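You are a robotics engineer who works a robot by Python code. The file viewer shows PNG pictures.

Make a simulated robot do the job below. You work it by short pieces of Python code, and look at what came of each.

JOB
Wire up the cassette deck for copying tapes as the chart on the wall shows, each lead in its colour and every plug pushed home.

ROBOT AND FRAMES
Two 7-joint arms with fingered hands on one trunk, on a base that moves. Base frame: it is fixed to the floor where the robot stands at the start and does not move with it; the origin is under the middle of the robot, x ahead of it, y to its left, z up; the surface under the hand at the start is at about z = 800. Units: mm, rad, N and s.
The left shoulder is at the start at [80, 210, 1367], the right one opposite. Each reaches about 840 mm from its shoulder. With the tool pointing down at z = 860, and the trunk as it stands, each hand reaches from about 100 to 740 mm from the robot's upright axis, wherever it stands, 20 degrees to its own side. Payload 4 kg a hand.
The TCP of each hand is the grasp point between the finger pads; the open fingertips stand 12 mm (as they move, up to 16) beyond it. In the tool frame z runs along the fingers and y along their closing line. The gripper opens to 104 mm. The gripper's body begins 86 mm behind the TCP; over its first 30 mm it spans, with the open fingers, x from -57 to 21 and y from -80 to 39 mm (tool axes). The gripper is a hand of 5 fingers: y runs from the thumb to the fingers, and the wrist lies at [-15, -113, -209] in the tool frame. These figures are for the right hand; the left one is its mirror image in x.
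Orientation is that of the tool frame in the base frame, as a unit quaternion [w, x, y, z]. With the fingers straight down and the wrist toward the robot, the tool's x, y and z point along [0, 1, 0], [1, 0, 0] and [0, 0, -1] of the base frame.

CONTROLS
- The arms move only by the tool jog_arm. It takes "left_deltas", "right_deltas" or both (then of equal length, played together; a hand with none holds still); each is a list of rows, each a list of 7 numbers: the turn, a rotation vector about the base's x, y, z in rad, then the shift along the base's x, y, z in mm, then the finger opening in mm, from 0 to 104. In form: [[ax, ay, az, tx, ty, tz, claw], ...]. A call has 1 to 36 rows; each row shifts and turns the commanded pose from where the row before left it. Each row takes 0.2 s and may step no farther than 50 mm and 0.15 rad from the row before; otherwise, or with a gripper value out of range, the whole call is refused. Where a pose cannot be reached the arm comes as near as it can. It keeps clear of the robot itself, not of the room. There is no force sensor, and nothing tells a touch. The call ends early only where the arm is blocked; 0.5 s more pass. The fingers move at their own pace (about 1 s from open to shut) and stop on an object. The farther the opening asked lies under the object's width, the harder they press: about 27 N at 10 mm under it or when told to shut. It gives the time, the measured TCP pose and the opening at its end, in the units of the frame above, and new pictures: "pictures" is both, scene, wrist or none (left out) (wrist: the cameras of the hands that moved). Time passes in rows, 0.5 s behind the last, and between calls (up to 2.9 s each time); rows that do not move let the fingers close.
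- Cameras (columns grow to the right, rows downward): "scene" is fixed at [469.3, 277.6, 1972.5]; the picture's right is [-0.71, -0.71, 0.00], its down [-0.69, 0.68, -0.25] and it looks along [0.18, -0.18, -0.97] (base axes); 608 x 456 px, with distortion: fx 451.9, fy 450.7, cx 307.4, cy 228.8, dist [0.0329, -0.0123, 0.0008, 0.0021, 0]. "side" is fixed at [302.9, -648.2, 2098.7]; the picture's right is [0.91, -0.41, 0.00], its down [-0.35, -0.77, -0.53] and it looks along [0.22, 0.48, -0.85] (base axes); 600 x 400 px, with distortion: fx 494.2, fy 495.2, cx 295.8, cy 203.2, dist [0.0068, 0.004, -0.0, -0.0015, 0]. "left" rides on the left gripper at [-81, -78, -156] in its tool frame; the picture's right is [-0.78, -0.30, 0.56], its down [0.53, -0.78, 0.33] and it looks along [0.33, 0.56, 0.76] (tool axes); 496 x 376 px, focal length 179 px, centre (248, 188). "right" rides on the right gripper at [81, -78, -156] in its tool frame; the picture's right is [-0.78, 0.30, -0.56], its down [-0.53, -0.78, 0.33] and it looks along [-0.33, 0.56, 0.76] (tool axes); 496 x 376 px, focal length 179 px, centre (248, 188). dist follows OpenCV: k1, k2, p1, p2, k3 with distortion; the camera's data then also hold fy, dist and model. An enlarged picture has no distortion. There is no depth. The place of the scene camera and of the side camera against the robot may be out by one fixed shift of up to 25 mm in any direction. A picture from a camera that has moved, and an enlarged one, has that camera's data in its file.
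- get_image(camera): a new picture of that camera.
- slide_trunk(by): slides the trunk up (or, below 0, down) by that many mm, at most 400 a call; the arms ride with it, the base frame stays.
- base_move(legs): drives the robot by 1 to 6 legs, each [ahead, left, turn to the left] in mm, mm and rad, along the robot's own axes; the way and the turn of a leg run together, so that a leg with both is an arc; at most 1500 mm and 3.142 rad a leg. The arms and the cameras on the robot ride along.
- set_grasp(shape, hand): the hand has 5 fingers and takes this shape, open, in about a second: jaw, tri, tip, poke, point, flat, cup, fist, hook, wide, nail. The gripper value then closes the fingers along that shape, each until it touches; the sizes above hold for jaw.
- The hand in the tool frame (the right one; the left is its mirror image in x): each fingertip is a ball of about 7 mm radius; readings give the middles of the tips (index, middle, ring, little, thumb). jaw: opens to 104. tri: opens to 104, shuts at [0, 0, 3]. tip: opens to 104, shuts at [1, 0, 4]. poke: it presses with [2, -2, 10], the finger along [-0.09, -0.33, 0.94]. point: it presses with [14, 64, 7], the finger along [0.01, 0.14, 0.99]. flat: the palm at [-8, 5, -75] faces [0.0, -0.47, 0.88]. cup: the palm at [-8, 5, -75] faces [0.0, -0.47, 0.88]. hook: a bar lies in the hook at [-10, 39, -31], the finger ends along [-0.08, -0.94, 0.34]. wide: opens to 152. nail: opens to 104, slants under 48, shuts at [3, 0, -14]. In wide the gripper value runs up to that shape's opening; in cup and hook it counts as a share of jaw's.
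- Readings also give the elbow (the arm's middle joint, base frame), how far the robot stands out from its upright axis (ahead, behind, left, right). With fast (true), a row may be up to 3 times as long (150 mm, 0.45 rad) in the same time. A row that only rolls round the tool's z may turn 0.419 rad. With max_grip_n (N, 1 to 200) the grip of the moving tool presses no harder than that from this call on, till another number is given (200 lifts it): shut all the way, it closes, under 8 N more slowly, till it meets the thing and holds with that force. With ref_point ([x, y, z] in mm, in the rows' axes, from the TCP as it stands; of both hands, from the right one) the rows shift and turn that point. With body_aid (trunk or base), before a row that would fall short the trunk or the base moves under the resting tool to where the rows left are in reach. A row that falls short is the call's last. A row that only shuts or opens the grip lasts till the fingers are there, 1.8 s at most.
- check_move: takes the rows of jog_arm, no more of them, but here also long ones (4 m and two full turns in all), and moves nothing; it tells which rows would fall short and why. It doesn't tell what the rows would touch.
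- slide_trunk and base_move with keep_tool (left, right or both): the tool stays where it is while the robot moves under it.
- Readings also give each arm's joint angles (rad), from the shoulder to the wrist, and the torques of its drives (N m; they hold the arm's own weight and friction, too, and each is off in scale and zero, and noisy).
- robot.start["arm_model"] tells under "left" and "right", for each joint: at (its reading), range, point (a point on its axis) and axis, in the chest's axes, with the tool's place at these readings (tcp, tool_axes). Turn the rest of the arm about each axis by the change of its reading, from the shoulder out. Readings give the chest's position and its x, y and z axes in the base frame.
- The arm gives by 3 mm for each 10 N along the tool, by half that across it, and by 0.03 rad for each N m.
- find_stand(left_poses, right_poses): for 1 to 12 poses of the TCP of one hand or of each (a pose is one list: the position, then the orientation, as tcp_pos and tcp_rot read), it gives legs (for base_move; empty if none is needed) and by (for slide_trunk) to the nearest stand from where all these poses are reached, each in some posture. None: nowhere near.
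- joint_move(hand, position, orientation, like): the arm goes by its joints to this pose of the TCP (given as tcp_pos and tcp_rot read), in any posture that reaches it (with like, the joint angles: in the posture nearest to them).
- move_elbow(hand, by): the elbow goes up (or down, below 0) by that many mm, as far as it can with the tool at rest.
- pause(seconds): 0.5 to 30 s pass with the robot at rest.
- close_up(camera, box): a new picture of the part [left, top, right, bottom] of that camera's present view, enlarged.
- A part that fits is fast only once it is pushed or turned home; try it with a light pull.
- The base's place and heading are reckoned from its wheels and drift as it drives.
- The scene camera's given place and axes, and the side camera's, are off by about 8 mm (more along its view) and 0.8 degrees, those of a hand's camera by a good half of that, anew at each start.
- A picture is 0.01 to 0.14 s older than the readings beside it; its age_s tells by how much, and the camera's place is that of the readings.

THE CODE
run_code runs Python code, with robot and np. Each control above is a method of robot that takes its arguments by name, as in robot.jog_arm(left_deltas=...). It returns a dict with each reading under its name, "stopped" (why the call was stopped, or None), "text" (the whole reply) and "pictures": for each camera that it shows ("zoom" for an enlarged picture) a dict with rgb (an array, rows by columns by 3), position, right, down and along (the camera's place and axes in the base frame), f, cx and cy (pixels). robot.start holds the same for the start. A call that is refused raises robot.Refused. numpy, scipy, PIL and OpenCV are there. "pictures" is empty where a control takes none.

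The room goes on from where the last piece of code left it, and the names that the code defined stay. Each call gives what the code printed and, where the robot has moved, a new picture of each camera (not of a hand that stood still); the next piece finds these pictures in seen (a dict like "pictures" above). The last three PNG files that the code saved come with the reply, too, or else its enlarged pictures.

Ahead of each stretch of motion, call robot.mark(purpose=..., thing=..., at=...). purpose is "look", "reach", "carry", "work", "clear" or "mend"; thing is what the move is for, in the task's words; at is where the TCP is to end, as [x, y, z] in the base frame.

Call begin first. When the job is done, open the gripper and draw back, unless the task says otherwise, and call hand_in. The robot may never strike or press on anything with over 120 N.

Request:
begin()

```text
The code runs in /workdir/runs/start0.
time_s: 0.0
left_tcp_pos: [416.8, 177.9, 1142.8]
left_tcp_rot: [-0.001, 0.707, 0.707, -0.001]
left_gripper_width: 103.6
left_shape: jaw
left_fingertips: [[-5.6, 58.3, 3.3], [11.1, 59.2, 4.4], [28.5, 60.2, 0.0], [43.8, 56.4, -18.4], [0.1, -59.1, 1.2]]
left_joint angles: [-0.07, 0.382, -0.005, 2.253, -0.047, -1.99, 0.042]
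left_joint torques: [0.05, 7.01, -0.74, 3.12, 0.01, 1.02, 0.06]
left_elbow: [171.6, 204.1, 1082.2]
right_tcp_pos: [536.3, -183.5, 1097.3]
right_tcp_rot: [0.0, 0.707, 0.707, 0.0]
right_gripper_width: 103.6
right_shape: jaw
right_fingertips: [[6.1, 58.0, 2.8], [-11.2, 58.8, 3.8], [-27.8, 58.7, -0.7], [-43.1, 56.7, -19.5], [-0.3, -58.8, 1.8]]
right_joint angles: [0.478, 0.595, -0.667, 1.791, 0.223, -1.616, 0.305]
right_joint torques: [-0.05, 9.52, 2.41, 3.2, -0.37, 0.73, -0.01]
right_elbow: [211.4, -293.5, 1111.0]
trunk travel left (down, up): [-742.0, 98.0]
robot x, y, heading: [0.1, -2.1, -0.001]
stands out: [611.0, 270.0, 279.0, 355.0]
chest position: [3.2, -0.2, 1367.4]
chest axes: [[1.0, 0.0, -0.0023], [0.0, 1.0, 0.0002], [0.0023, -0.0002, 1.0]]
at 0 s; pictures: scene, right, left, side
```

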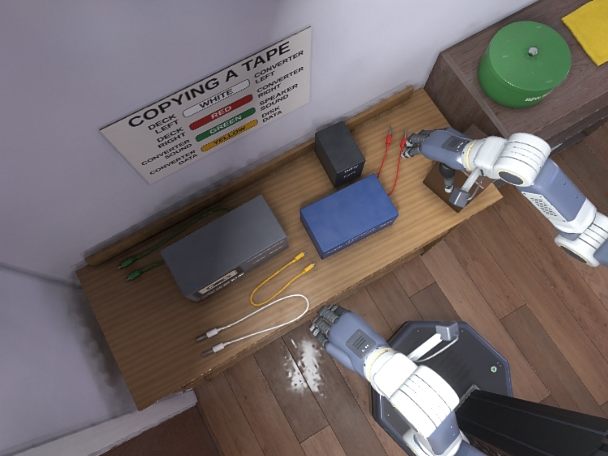

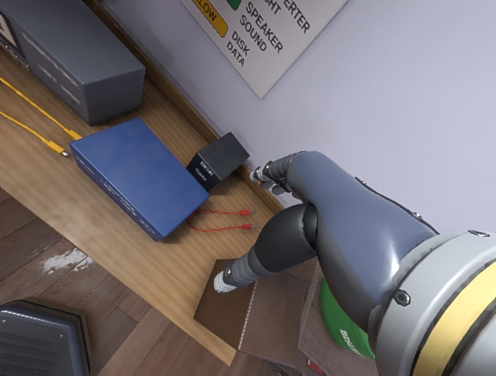

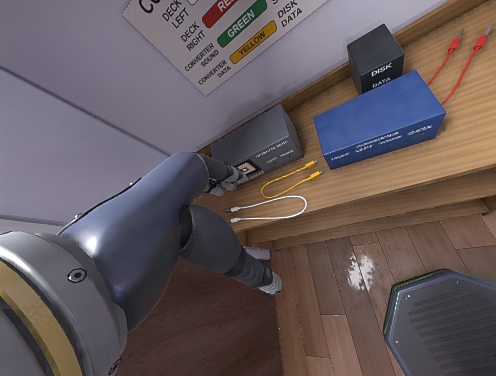

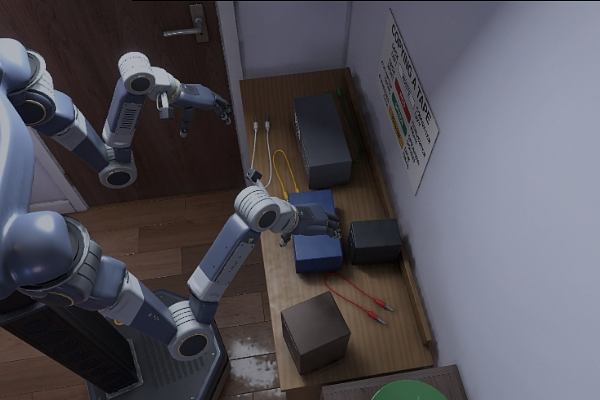

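```python
from PIL import Image
import json
def sv(p,name,scale=1):
    im=Image.fromarray(p['rgb'])
    if scale!=1: im=im.resize((int(im.width*scale),int(im.height*scale)),Image.LANCZOS)
    im.save(name)
r=robot.close_up(camera='scene',box=[90,20,330,200]); print(r['text']); sv(r['pictures']['zoom'],'a.png')
r=robot.close_up(camera='left',box=[300,20,470,170]); sv(r['pictures']['zoom'],'b.png')
r=robot.close_up(camera='left',box=[200,100,330,230]); sv(r['pictures']['zoom'],'c.png')
print(robot.start.keys())
print(robot.start['arm_model'])
print({k:v for k,v in r['pictures']['zoom'].items() if k!='rgb'}, r['pictures']['zoom']['rgb'].shape)
```

```text
2.53 times; it has an f, cx and cy of its own
dict_keys(['stopped', 'text', 'time_s', 'left_tcp_pos', 'left_tcp_rot', 'left_gripper_width', 'left_shape', 'left_fingertips', 'left_joint angles', 'left_joint torques', 'left_elbow', 'right_tcp_pos', 'right_tcp_rot', 'right_gripper_width', 'right_shape', 'right_fingertips', 'right_joint angles', 'right_joint torques', 'right_elbow', 'trunk travel left (down, up)', 'robot x, y, heading', 'stands out', 'chest position', 'chest axes', 'pictures', 'arm_model'])
{'left': {'at': [-0.07016, 0.38258, -0.00593, 2.25252, -0.04782, -1.98898, 0.04224], 'range': [[-1.8675, 1.8675], [-1.15192, 2.16421], [-2.56563, 2.56563], [0.03491, 2.56563], [-2.86234, 2.86234], [-2.00713, 2.00713], [-3.00197, 3.00197]], 'point': [[76.7, 210.3, 70.2], [76.9, 210.3, 0.2], [110.6, 207.9, -83.2], [170.7, 203.8, -285.3], [199.5, 201.4, -191.6], [297.7, 193.6, -13.0], [340.0, 193.5, -68.8]], 'axis': [[-0.0023, 0.0002, 1.0], [-0.07, -0.9975, 0.0], [-0.3745, 0.0263, 0.9269], [-0.0755, -0.9971, -0.0022], [-0.4816, 0.0384, -0.8756], [-0.0336, -0.9991, -0.0253], [-0.6047, 0.0002, 0.7965]], 'slides': [False, False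, False, False, False, False, False], 'tcp': [411.9, 178.5, -221.8], 'tool_axes': [[0.0, 1.0, -0.0002], [1.0, 0.0, 0.0036], [0.0036, -0.0002, -1.0]]}, 'right': {'at': [0.47892, 0.59586, -0.66741, 1.79018, 0.22323, -1.61583, 0.30508], 'range': [[-1.8675, 1.8675], [-1.15192, 2.16421], [-2.56563, 2.56563], [0.03491, 2.56563], [-2.86234, 2.86234], [-2.00713, 2.00713], [-3.00197, 3.00197]], 'point': [[76.7, -209.7, 70.3], [76.9, -209.7, 0.3], [121.9, -233.0, -74.1], [209.6, -292.4, -256.5], [266.4, -259.6, -183.5], [415.6, -198.3, -58.7], [458.0, -198.4, -114.5]], 'axis': [[0.0023, -0.0002, -1.0], [-0.4608, -0.8875, -0.0009], [0.5, -0.2588, -0.8265], [0.092, -0.9331, 0.3478], [0.7317, 0.3002, 0.6119], [0.2392, -0.9538, 0.1819], [0.6046, -0.0002, -0.7965]], 'slides': [False, False, False, False, False, False, False], 'tcp': [529.9, -183.4, -267.5], 'tool_axes': [[0.0001, 1.0, -0.0003], [1.0, -0.0001, 0.0036], [0.0036, -0.0003, -1.0]]}}
{'position': array([ 340.5,   98. , 1300.5]), 'right': array([-0.2962, -0.7765, -0.5562]), 'down': array([-0.7769,  0.5345, -0.3327]), 'along': array([ 0.5556,  0.3335, -0.7615]), 'f': 517.9, 'cx': 198.8, 'cy': 254.5, 'age_s': 0.025} (376, 496, 3)
at 0 s; pictures: a.png, b.png, c.png
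```

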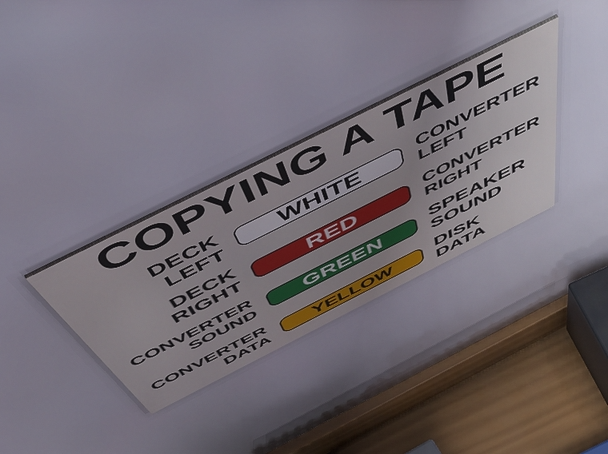

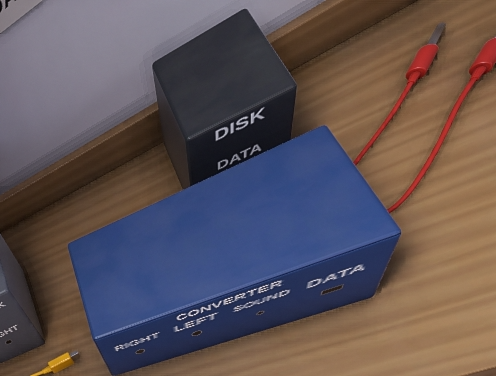

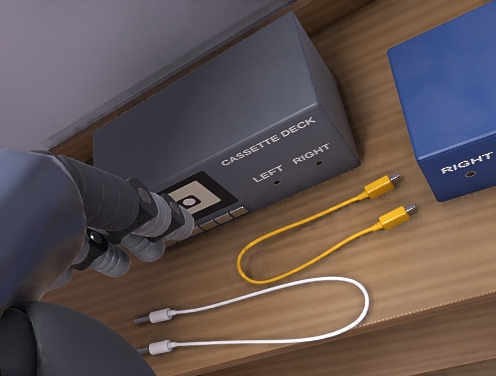

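```python
r=robot.close_up(camera='side',box=[260,190,440,310]); sv(r['pictures']['zoom'],'a.png',1.5)
r=robot.close_up(camera='side',box=[260,270,440,390]); sv(r['pictures']['zoom'],'b.png',1.5)
r=robot.close_up(camera='side',box=[220,70,400,210]); sv(r['pictures']['zoom'],'c.png',1.5)
```

```text
at 0 s; pictures: a.png, b.png, c.png
```

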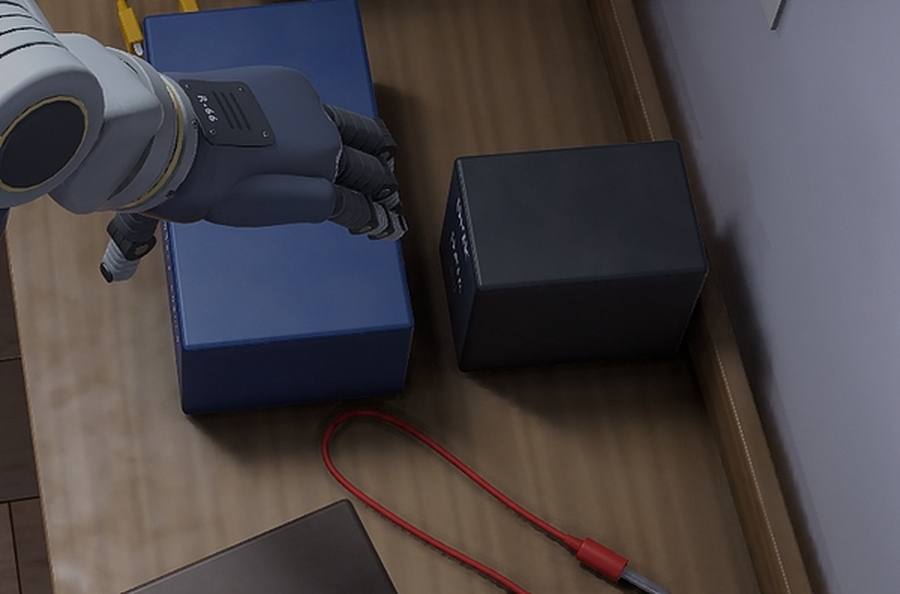

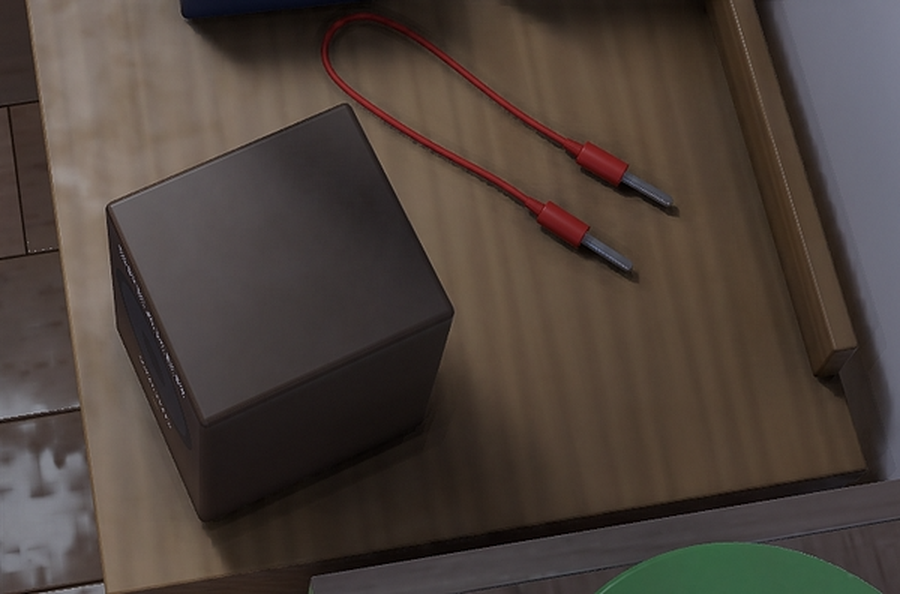

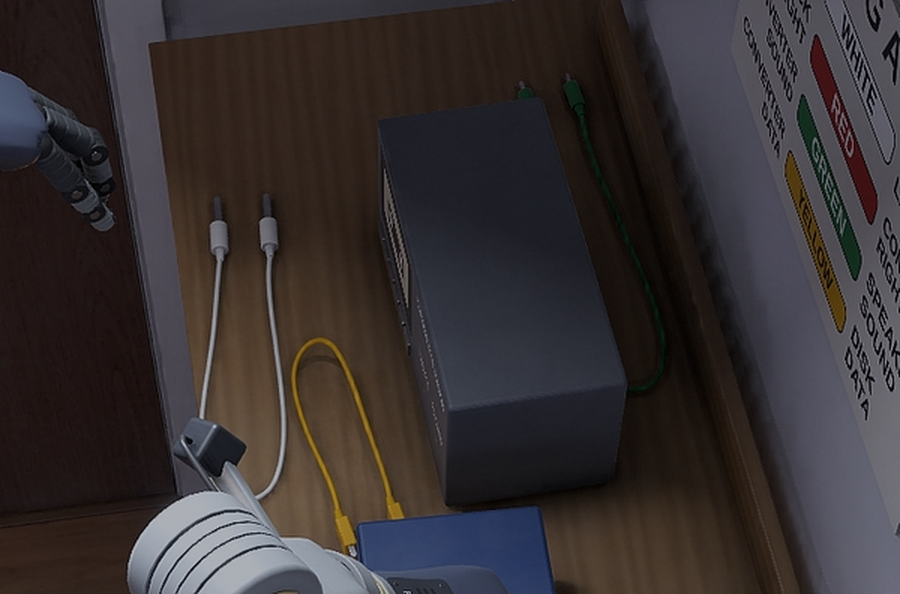

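```python
r=robot.close_up(camera='scene',box=[100,190,260,310]); sv(r['pictures']['zoom'],'a.png',1.5)
r=robot.close_up(camera='scene',box=[180,240,340,360]); sv(r['pictures']['zoom'],'b.png',1.5)
r=robot.close_up(camera='scene',box=[290,100,510,265]); sv(r['pictures']['zoom'],'c.png',1.5)
```

```text
at 0 s; pictures: a.png, b.png, c.png
```

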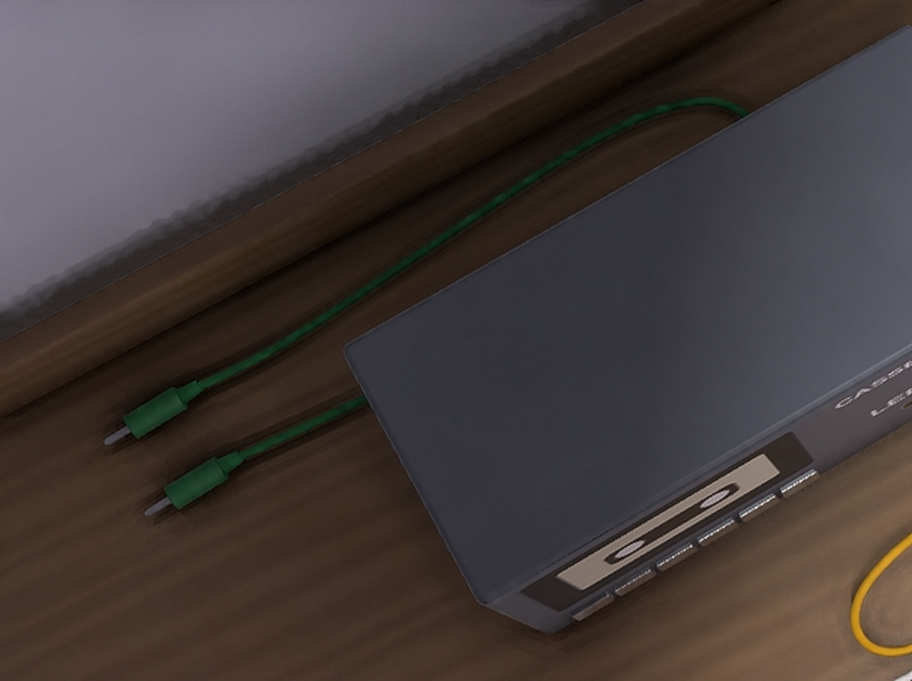

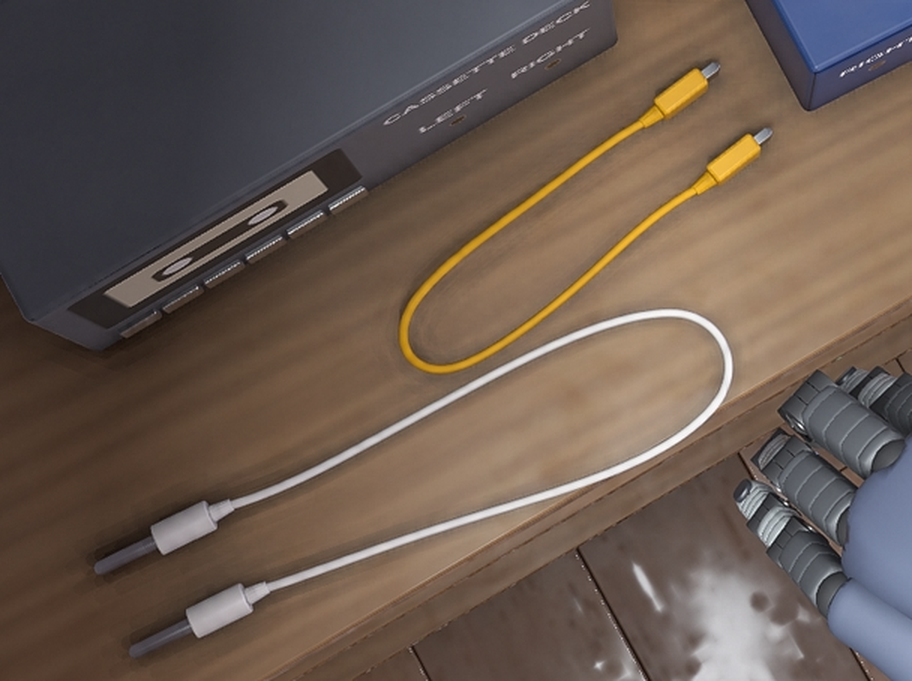

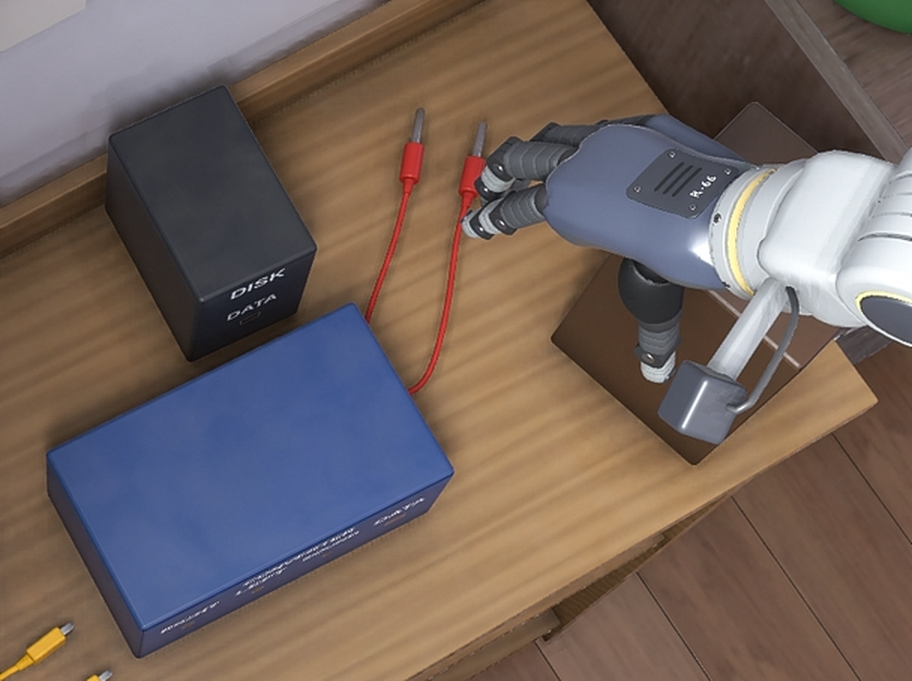

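```python
r=robot.close_up(camera='right',box=[150,120,280,240]); sv(r['pictures']['zoom'],'a.png',1.5)
r=robot.close_up(camera='right',box=[170,240,300,370]); sv(r['pictures']['zoom'],'b.png',1.5)
r=robot.close_up(camera='right',box=[0,40,190,250]); sv(r['pictures']['zoom'],'c.png',1.5)
```

```text
at 0 s; pictures: a.png, b.png, c.png
```

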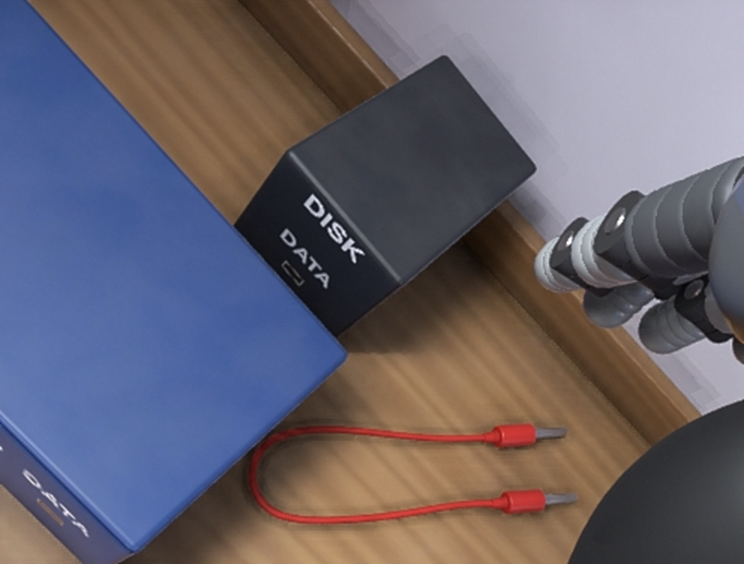

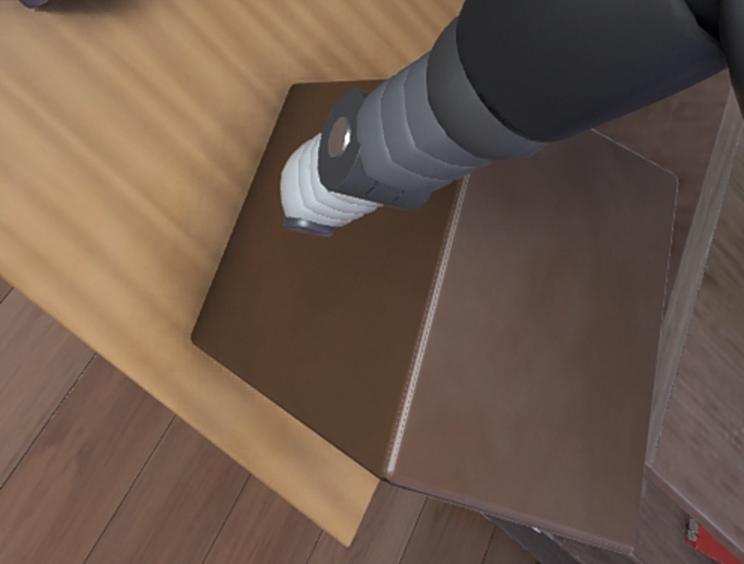

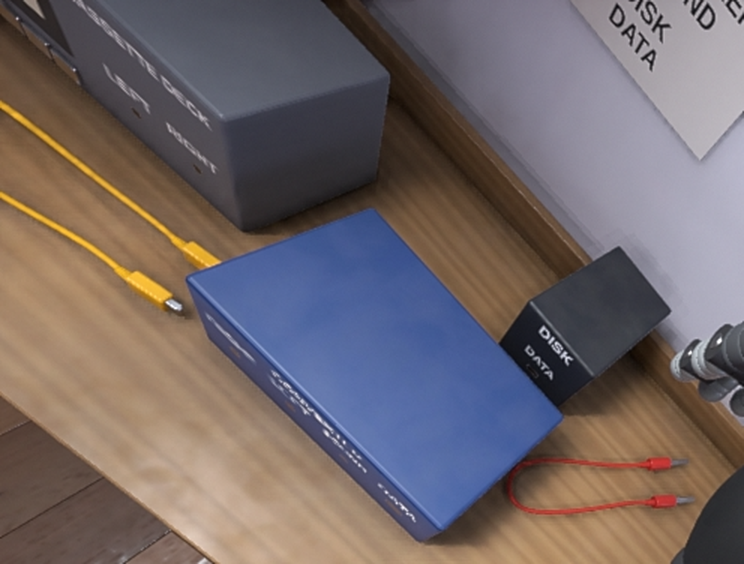

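```python
import cv2
from scipy.spatial.transform import Rotation as Rot
from scipy.optimize import least_squares
np.set_printoptions(precision=2,suppress=True,linewidth=150)
P={}
def zoom(cam,box,name=None,scale=1.5,key=None):
    r=robot.close_up(camera=cam,box=box); p=r['pictures']['zoom']; p=dict(p); p['cam']=cam; p['scale']=scale
    if name: sv(p,name,scale)
    if key: P[key]=p
    return p
def ray(p,u,v,s=None):
    s=p.get('scale',1) if s is None else s
    u=(u+0.5)/s-0.5; v=(v+0.5)/s-0.5
    d=p['right']*(u-p['cx'])/p['f']+p['down']*(v-p['cy'])/p['f']+p['along']
    return np.array(p['position'],float),d/np.linalg.norm(d)
def onz(p,u,v,z,s=None):
    o,d=ray(p,u,v,s); return o+d*(z-o[2])/d[2]
def proj(p,X,s=None):
    s=p.get('scale',1) if s is None else s
    d=np.asarray(X,float)-p['position']; z=d@p['along']
    u=p['f']*(d@p['right'])/z+p['cx']; v=p['f']*(d@p['down'])/z+p['cy']
    return np.stack([(u+0.5)*s-0.5,(v+0.5)*s-0.5],-1)
def tri(*rays):
    A=np.zeros((3,3));b=np.zeros(3)
    for o,d in rays:
        M=np.eye(3)-np.outer(d,d);A+=M;b+=M@o
    X=np.linalg.solve(A,b)
    return X,[float(np.linalg.norm(np.cross(X-o,d))) for o,d in rays]
zoom('side',[260,190,440,310],key='sd1');zoom('side',[260,270,440,390],key='sd2');zoom('side',[220,70,400,210],key='sd3')
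zoom('scene',[100,190,260,310],key='sc1');zoom('scene',[180,240,340,360],key='sc2');zoom('scene',[290,100,510,265],key='sc3')
zoom('right',[150,120,280,240],key='r1');zoom('right',[170,240,300,370],key='r2');zoom('right',[0,40,190,250],key='r3')
zoom('left',[300,20,470,170],key='l1',scale=1);zoom('left',[200,100,330,230],key='l2',scale=1)
obs={
'conv_tFL':[('sc3',141,630),('l1',93,338),('r3',187,277),('sd1',145,18),('l2',417,161)],
'conv_tFR':[('sc3',453,472),('l1',401,232),('r3',441,532),('sd1',184,347),('r1',133,551)],
'conv_tBR':[('sc3',354,304),('l1',326,125),('r3',562,418),('sd1',413,324),('r1',346,354)],
'conv_tBL':[('sc3',48,455),('l1',68,244),('r3',373,209),('l2',387,49)],
'conv_bFL':[('sc3',139,657),('l2',438,202)],
'conv_bFR':[('sd1',184,414),('l1',375,294)],
'disk_tFL':[('sc3',199,300),('l1',186,139),('r1',289,151),('sd1',456,158)],
'disk_tFR':[('sc3',316,246),('l1',296,86),('r1',399,284),('sd1',478,288)],
'disk_tBR':[('sc3',225,86),('l1',246,9),('r1',536,168),('sd1',708,269)],
'disk_tBL':[('sc3',109,136),('l1',153,63),('r1',444,56),('sd1',677,141)],
'disk_sock':[('sc3',249,318),('r1',292,273)],
'deck_tFR':[('sd3',449,408),('l2',317,102),('r3',224,120)],
'deck_tBR':[('sd3',626,384),('l2',293,12),('r3',389,76)],
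'deck_bFR':[('sd3',447,505),('l2',360,163),('r3',243,231),('sc2',616,46)],
'deck_tFL':[('sd3',379,120),('sc1',480,602)],
'deck_tBL':[('sd3',541,98),('sc1',344,349),('l2',93,132)],
'deck_L':[('sc2',457,121),('l2',276,182),('r3',137,112)],
'deck_R':[('sc2',553,63),('l2',318,163),('r3',197,169)],
'conv_R':[('l1',140,351),('sc3',189,625),('l2',470,174),('sc2',877,67)],
'conv_L':[('l1',196,333),('sc3',256,589)],
'conv_D':[('l1',332,290),('r1',50,512),('sc3',396,521)],
'red1_tip':[('sc3',420,108),('sd2',674,206),('r1',566,432),('l1',442,23)],
'red2_tip':[('sc3',483,122),('sd2',633,271),('r1',577,498)],
'wh1_tip':[('sc2',95,570),('sd3',266,193),('l2',134,322)],
'wh2_tip':[('sc2',130,654),('sd3',217,197),('l2',136,352)],
'y1_tip':[('sc2',719,66),('l2',403,176)],
'y2_tip':[('sc2',771,132),('l2',417,208),('r3',183,309)],
'g1_tip':[('sc1',105,441),('sd3',567,74)],
'g2_tip':[('sc1',145,513),('sd3',521,82)],
'spk_tFL':[('sd2',108,207),('r2',386,478)],
'spk_tBL':[('sd2',346,103)],
'spk_tBR':[('sd2',454,313),('r2',678,177),('sc3',753,102)],
'spk_tFR':[('sd2',204,424),('r2',633,553)],
'spk_bFL':[('r2',191,339),('sc3',694,465)],
'spk_bBL':[('r2',291,85),('sc3',551,341)],
'tab_FR':[('r2',349,547),('sc3',878,402)],
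}
for k,o in obs.items():
    if len(o)>1:
        X,e=tri(*[ray(P[a],u,v) for a,u,v in o]); print(k,X,np.array(e))
```

```text
conv_tFL [598.01  71.45 884.33] [23.2  14.25  6.06 12.85 13.98]
conv_tFR [ 526.88 -132.94  896.06] [27.33 14.34 11.01 12.03  9.75]
conv_tBR [ 645.57 -171.08  893.87] [27.09 15.79  9.68 13.01  9.41]
conv_tBL [718.16  30.09 880.57] [26.25 12.62  1.24 13.11]
conv_bFL [604.71  72.07 768.31] [17.26 17.26]
conv_bFR [ 524.6  -138.51  831.16] [9.1 9.1]
disk_tFL [714.13 -95.78 909.27] [23.04 17.66 11.83  9.55]
disk_tFR [ 684.65 -171.86  912.81] [24.19 17.54 12.28  9.78]
disk_tBR [ 802.31 -212.34  912.75] [25.58 17.74 12.25 10.81]
disk_tBL [ 831.31 -136.13  909.79] [24.55 18.25 11.68  9.59]
disk_sock [ 718.65 -139.9   780.47] [12.47 12.47]
deck_tFR [678.89 102.7  934.49] [13.33  7.1   6.55]
deck_tBR [800.84  73.94 931.23] [12.56  8.37  5.  ]
deck_bFR [688.67 117.27 792.66] [11.32 20.79  5.93 19.13]
deck_tFL [757.25 400.86 910.82] [5.9 5.9]
deck_tBL [879.81 360.93 915.14] [ 6.12 14.12 15.06]
deck_L [709.77 200.24 819.56] [15.25 16.71  2.1 ]
deck_R [697.36 149.51 818.96] [15.91 17.21  1.44]
conv_R [589.67  41.13 815.83] [19.09 18.24 18.59 19.44]
conv_L [572.33  -5.68 824.14] [19.9 19.9]
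conv_D [ 537.09 -104.13  828.29] [18.34  6.49 24.12]
red1_tip [ 723.55 -339.12  816.56] [27.94  9.99 12.77 17.43]
red2_tip [ 692.11 -359.54  803.48] [19.14  7.44 20.6 ]
wh1_tip [685.85 463.11 786.21] [ 9.26 10.05 12.82]
wh2_tip [647.96 477.11 781.99] [ 8.95 11.54 14.19]
y1_tip [649.41  86.7  774.92] [19.44 19.44]
y2_tip [606.03  95.02 783.82] [17.16 19.34  2.48]
g1_tip [971.51 489.86 789.82] [7.53 7.53]
g2_tip [931.84 498.1  789.42] [7.25 7.25]
spk_tFL [ 426.06 -278.09 1008.68] [5.2 5.2]
spk_tBR [ 551.19 -380.17  991.21] [ 7.76 17.71 18.26]
spk_tFR [ 425.38 -385.58 1005.04] [5.79 5.79]
spk_bFL [ 415.94 -337.29  651.79] [17.09 17.09]
spk_bBL [ 569.65 -339.78  643.67] [15.43 15.43]
tab_FR [ 393.41 -281.79  979.92] [9.42 9.42]
at 0 s; pictures: 022_zoom.png, 023_zoom.png, 024_zoom.png
```

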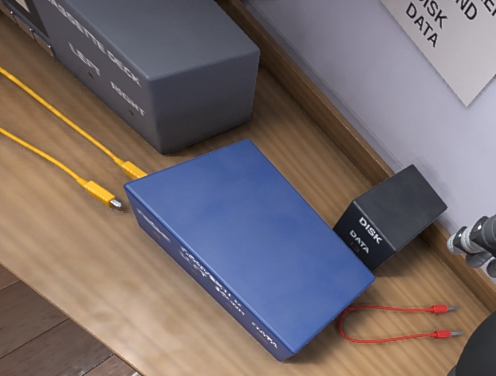

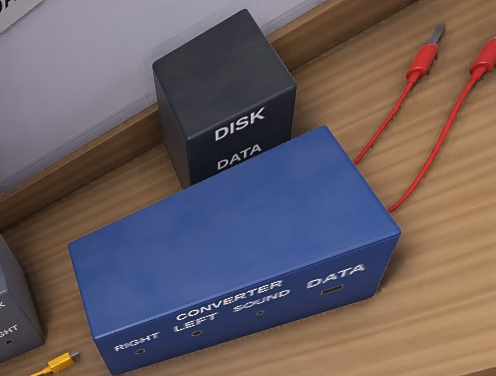

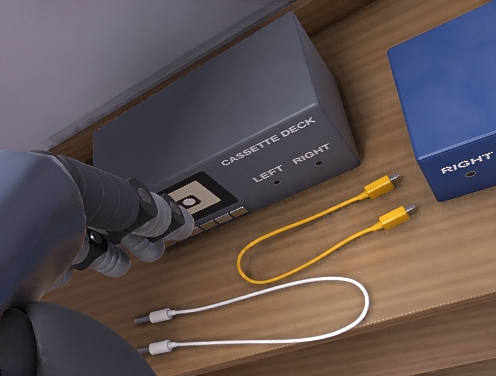

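```python
def q2R(q): return Rot.from_quat([q[1],q[2],q[3],q[0]]).as_matrix()
def R2q(R):
    q=Rot.from_matrix(R).as_quat(); return [q[3],q[0],q[1],q[2]]
for k in ['spk_bFL','spk_bBL','tab_FR','spk_tBL']: obs.pop(k,None)
obs['spk_tBR']=obs['spk_tBR'][:2]
cams=['scene','side','left','right']
def corr(p,c):
    # c: dpos (camera axes), drot (camera axes)
    A=np.stack([p['right'],p['down'],p['along']],1)
    U,S,Vt=np.linalg.svd(A);A=U@Vt
    q=dict(p); q['position']=np.array(p['position'])+A@c[:3]
    B=A@Rot.from_rotvec(c[3:6]).as_matrix()
    q['right'],q['down'],q['along']=B.T
    return q
def ba(obs,known={},extra=None):
    names=[k for k in obs if k not in known]
    X0=np.array([tri(*[ray(P[a],u,v) for a,u,v in obs[k]])[0] for k in names])
    def unpack(x):
        C={c:x[6*i:6*i+6]*np.array([1,1,1,.001,.001,.001]) for i,c in enumerate(cams)}
        sh=x[24:27]; X=dict(zip(names,x[27:].reshape(-1,3))); X.update(known)
        return C,sh,X
    def res(x,rep=False):
        C,sh,X=unpack(x); out=[]
        Q={}
        for a in P:
            q=corr(P[a],C[P[a]['cam']])
            if P[a]['cam'] in('scene','side'): q['position']=q['position']+sh
            Q[a]=q
        for k,o in obs.items():
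            for a,u,v in o:
                e=(proj(Q[a],X[k])-[u,v])/(Q[a]['scale'])
                if rep and np.linalg.norm(e)>2: print(k,a,e)
                out+=list(e/(1.2 if k not in known else 4))
        for c in cams:
            s=1 if c in('scene','side') else .55
            out+=list(C[c][:3]/(np.array([5,5,8])*s))+list(C[c][3:]/(0.009*s))
        out+=list(sh/12)
        if extra: out+=extra(X)
        return np.array(out)
    s=least_squares(res,np.r_[np.zeros(27),X0.ravel()],loss='soft_l1')
    res(s.x,True)
    return unpack(s.x)
def extra(X):
    o=[]
    for g in(['conv_tFL','conv_tFR','conv_tBR','conv_tBL'],['disk_tFL','disk_tFR','disk_tBR','disk_tBL'],['deck_tFR','deck_tBR','deck_tFL','deck_tBL'],['conv_bFL','conv_bFR','deck_bFR'],['red1_tip','red2_tip','wh1_tip','wh2_tip','g1_tip','g2_tip','y1_tip','y2_tip'],['conv_R','conv_L','conv_D'],['deck_L','deck_R']):
        z=np.array([X[k][2] for k in g]); o+=list((z-z.mean())/1.5)
    return o
C,sh,X=ba(obs,extra=extra)
print(C,sh)
for k in X: print(k,X[k])
```

```text
deck_bFR sc2 [-0.03 -2.58]
y2_tip r3 [0.18 2.95]
{'scene': array([ 1.97, -0.82, -5.34,  0.01,  0.01,  0.  ]), 'side': array([-0.36,  0.99,  2.94, -0.  , -0.  , -0.  ]), 'left': array([-0.27,  0.38,  3.14, -0.  , -0.  ,  0.  ]), 'right': array([ 0.57, -0.14, -0.82, -0.  ,  0.  , -0.  ])} [-12.06 -15.08   2.68]
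conv_tFL [589.12  61.79 893.49]
conv_tFR [ 522.38 -142.93  894.62]
conv_tBR [ 640.61 -180.79  894.98]
conv_tBL [706.47  23.63 894.86]
conv_bFL [588.17  61.45 810.31]
conv_bFR [ 522.31 -144.2   810.2 ]
disk_tFL [ 705.51 -107.22  914.23]
disk_tFR [ 678.22 -183.59  914.12]
disk_tBR [ 796.13 -224.15  914.35]
disk_tBL [ 822.35 -147.37  914.25]
disk_sock [ 690.15 -144.85  846.12]
deck_tFR [674.95 100.51 929.32]
deck_tBR [794.95  71.12 928.58]
deck_bFR [674.64 101.29 810.19]
deck_tFL [739.96 367.58 928.66]
deck_tBL [860.3  337.92 929.02]
deck_L [692.65 182.02 847.04]
deck_R [680.8  133.49 847.09]
conv_R [576.34  30.85 846.42]
conv_L [562.3  -16.29 845.86]
conv_D [ 530.67 -111.02  845.96]
red1_tip [ 720.1  -354.27  813.18]
red2_tip [ 681.94 -376.91  813.28]
wh1_tip [666.91 431.25 813.79]
wh2_tip [629.47 443.92 813.08]
y1_tip [631.98  75.22 813.08]
y2_tip [593.02  81.32 813.87]
g1_tip [949.25 451.93 813.46]
g2_tip [910.3  460.13 813.24]
spk_tFL [ 418.19 -290.43  992.49]
spk_tBR [ 542.86 -401.03  993.87]
spk_tFR [ 417.8  -400.28  993.7 ]
at 0 s; pictures: none, as the robot has not moved
```

```python
def cal(p):
    q=corr(p,C[p['cam']])
    if p['cam'] in('scene','side'): q['position']=q['position']+sh
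    return q
def ortho(ps,z,x0,x1,y0,y1,res=1.0,name=None,grid=50):
    xs=np.arange(x1,x0,-res); ys=np.arange(y1,y0,-res)
    XX,YY=np.meshgrid(xs,ys,indexing='ij'); W=np.stack([XX,YY,np.full_like(XX,z)],-1)
    out=np.zeros(XX.shape+(3,),np.uint8)
    for p in ps:
        uv=proj(p,W,1).astype(np.float32); h,w=p['rgb'].shape[:2]
        m=(uv[...,0]>=0)&(uv[...,0]<=w-1)&(uv[...,1]>=0)&(uv[...,1]<=h-1)&(((W-p['position'])@p['along'])>0)
        im=cv2.remap(np.ascontiguousarray(p['rgb']),uv[...,0],uv[...,1],cv2.INTER_CUBIC); out[m]=im[m]
    out=np.clip(255*(out/255.)**0.75,0,255).astype(np.uint8)
    if grid:
        ov=out.copy()
        for x in np.arange(np.ceil(x0/grid)*grid,x1,grid):
            r=int(round((x1-x)/res)); cv2.line(ov,(0,r),(out.shape[1],r),(0,255,255),1); cv2.putText(out,str(int(x)),(2,r-2),0,0.4,(255,255,0),1);cv2.putText(ov,str(int(x)),(2,r-2),0,0.4,(255,255,0),1)
        for y in np.arange(np.ceil(y0/grid)*grid,y1,grid):
            c=int(round((y1-y)/res)); cv2.line(ov,(c,0),(c,out.shape[0]),(0,255,255),1); cv2.putText(out,str(int(y)),(c+2,12),0,0.4,(255,255,0),1);cv2.putText(ov,str(int(y)),(c+2,12),0,0.4,(255,255,0),1)
        out=cv2.addWeighted(out,.7,ov,.3,0)
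    if name: Image.fromarray(out).save(name)
    return out
ps=[cal(zoom('scene',b)) for b in ([0,0,608,456],[60,200,300,420],[200,120,420,300],[330,60,560,240])]
ortho(ps,812,300,1100,-600,650,1.0,'a.png')
p=cal(zoom('scene',[270,235,340,290],key='scy')); ortho([p],815,560,680,30,170,0.14,'b.png',grid=10)
p=cal(zoom('left',[280,140,340,190],'c.png',2,key='ly'))
```

```text
at 0 s; pictures: a.png, b.png, c.png
```

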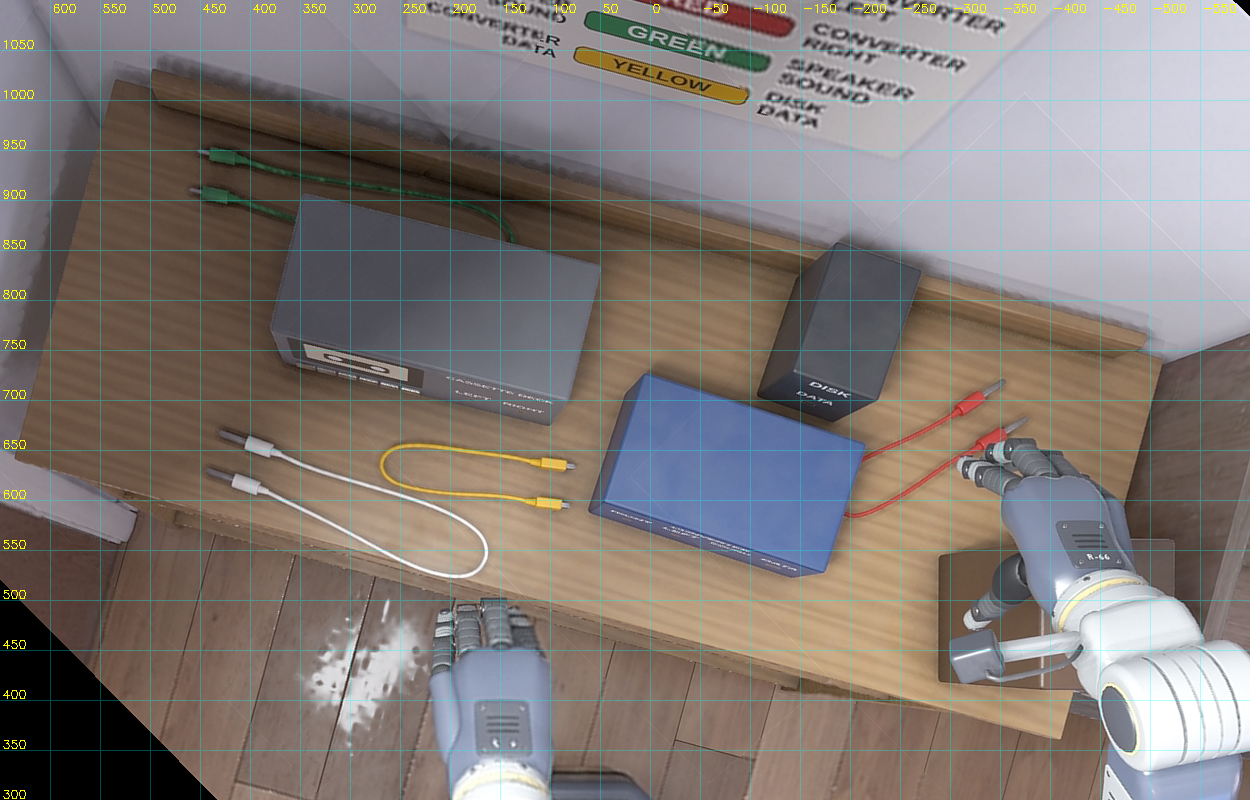

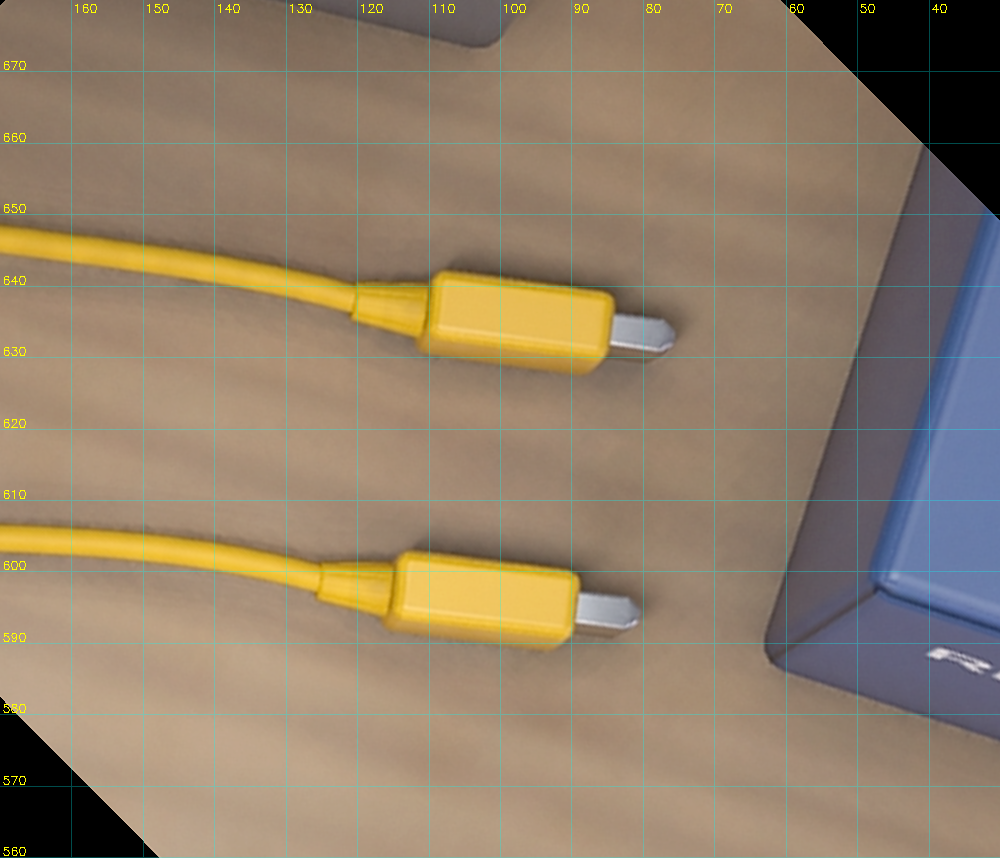

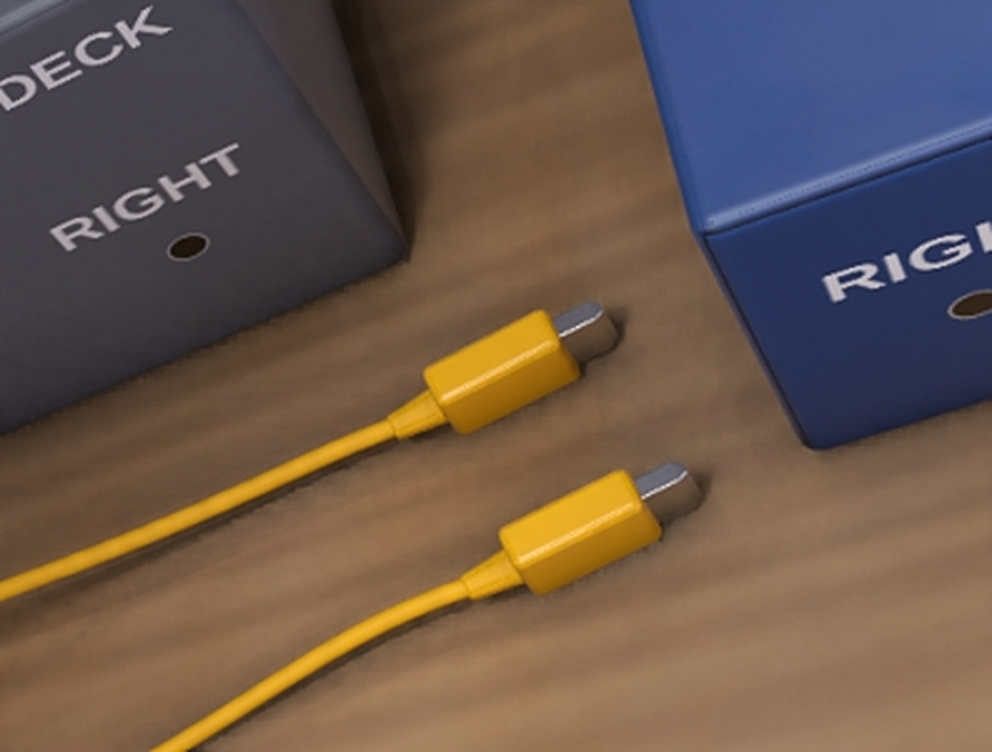

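```python
AM=robot.start['arm_model']
def fk(side,q,full=False):
    m=AM[side]; R=np.eye(3); t=np.zeros(3); pts=[]; ax=[]
    for i in range(7):
        a=np.array(m['axis'][i]);a=a/np.linalg.norm(a); p=np.array(m['point'][i])
        pts.append(R@p+t); ax.append(R@a)
        Ri=Rot.from_rotvec(a*(q[i]-m['at'][i])).as_matrix()
        t=t+R@(p-Ri@p); R=R@Ri
    T=np.array(m['tool_axes']).T
    pos=R@np.array(m['tcp'])+t
    return (pos,R@T,np.array(pts),np.array(ax)) if full else (pos,R@T)
for s in('left','right'):
    pos,R,pts,ax=fk(s,AM[s]['at'],True); print(s,np.linalg.norm(pts[3]-pts[1]),np.linalg.norm(pts[5]-pts[3]),R.T@(pts[5]-pos))
print(fk('left',np.zeros(7),True))
p=zoom('left',[230,150,496,376],'a.png',2)
p=cal(zoom('scene',[185,315,245,360],key='scw')); a=ortho([p],817,590,690,350,460,0.2,grid=10)
p=cal(zoom('scene',[105,245,165,290],key='scg')); b=ortho([p],817,870,970,370,480,0.2,grid=10)
p=cal(zoom('side',[350,280,410,330],key='sdr')); c=ortho([p],817,630,730,-390,-280,0.2,grid=10)
Image.fromarray(np.hstack([a,b,c])).save('b.png')
p=zoom('left',[370,120,450,170],'c.png',2)
```

```text
left 300.58433092894245 300.6332150644702 [  15.06 -113.45 -209.21]
right 300.6573132321913 300.69195200404016 [ -14.97 -113.55 -209.21]
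(array([  43.45,  195.08, -835.12]), array([[ 0. ,  0.8, -0.6],
       [ 1. , -0. , -0. ],
       [-0. , -0.6, -0.8]]), array([[  76.7 ,  210.3 ,   70.2 ],
       [  76.9 ,  210.3 ,    0.2 ],
       [  77.11,  210.25,  -89.78],
       [  57.54,  210.22, -299.76],
       [  77.73,  210.19, -395.72],
       [  78.22,  210.18, -599.68],
       [  78.33,  210.08, -669.7 ]]), array([[-0.,  0.,  1.],
       [ 0., -1.,  0.],
       [-0.,  0.,  1.],
       [ 0., -1.,  0.],
       [-0.,  0.,  1.],
       [ 0., -1.,  0.],
       [-0.,  0.,  1.]]))
at 0 s; pictures: a.png, b.png, c.png
```

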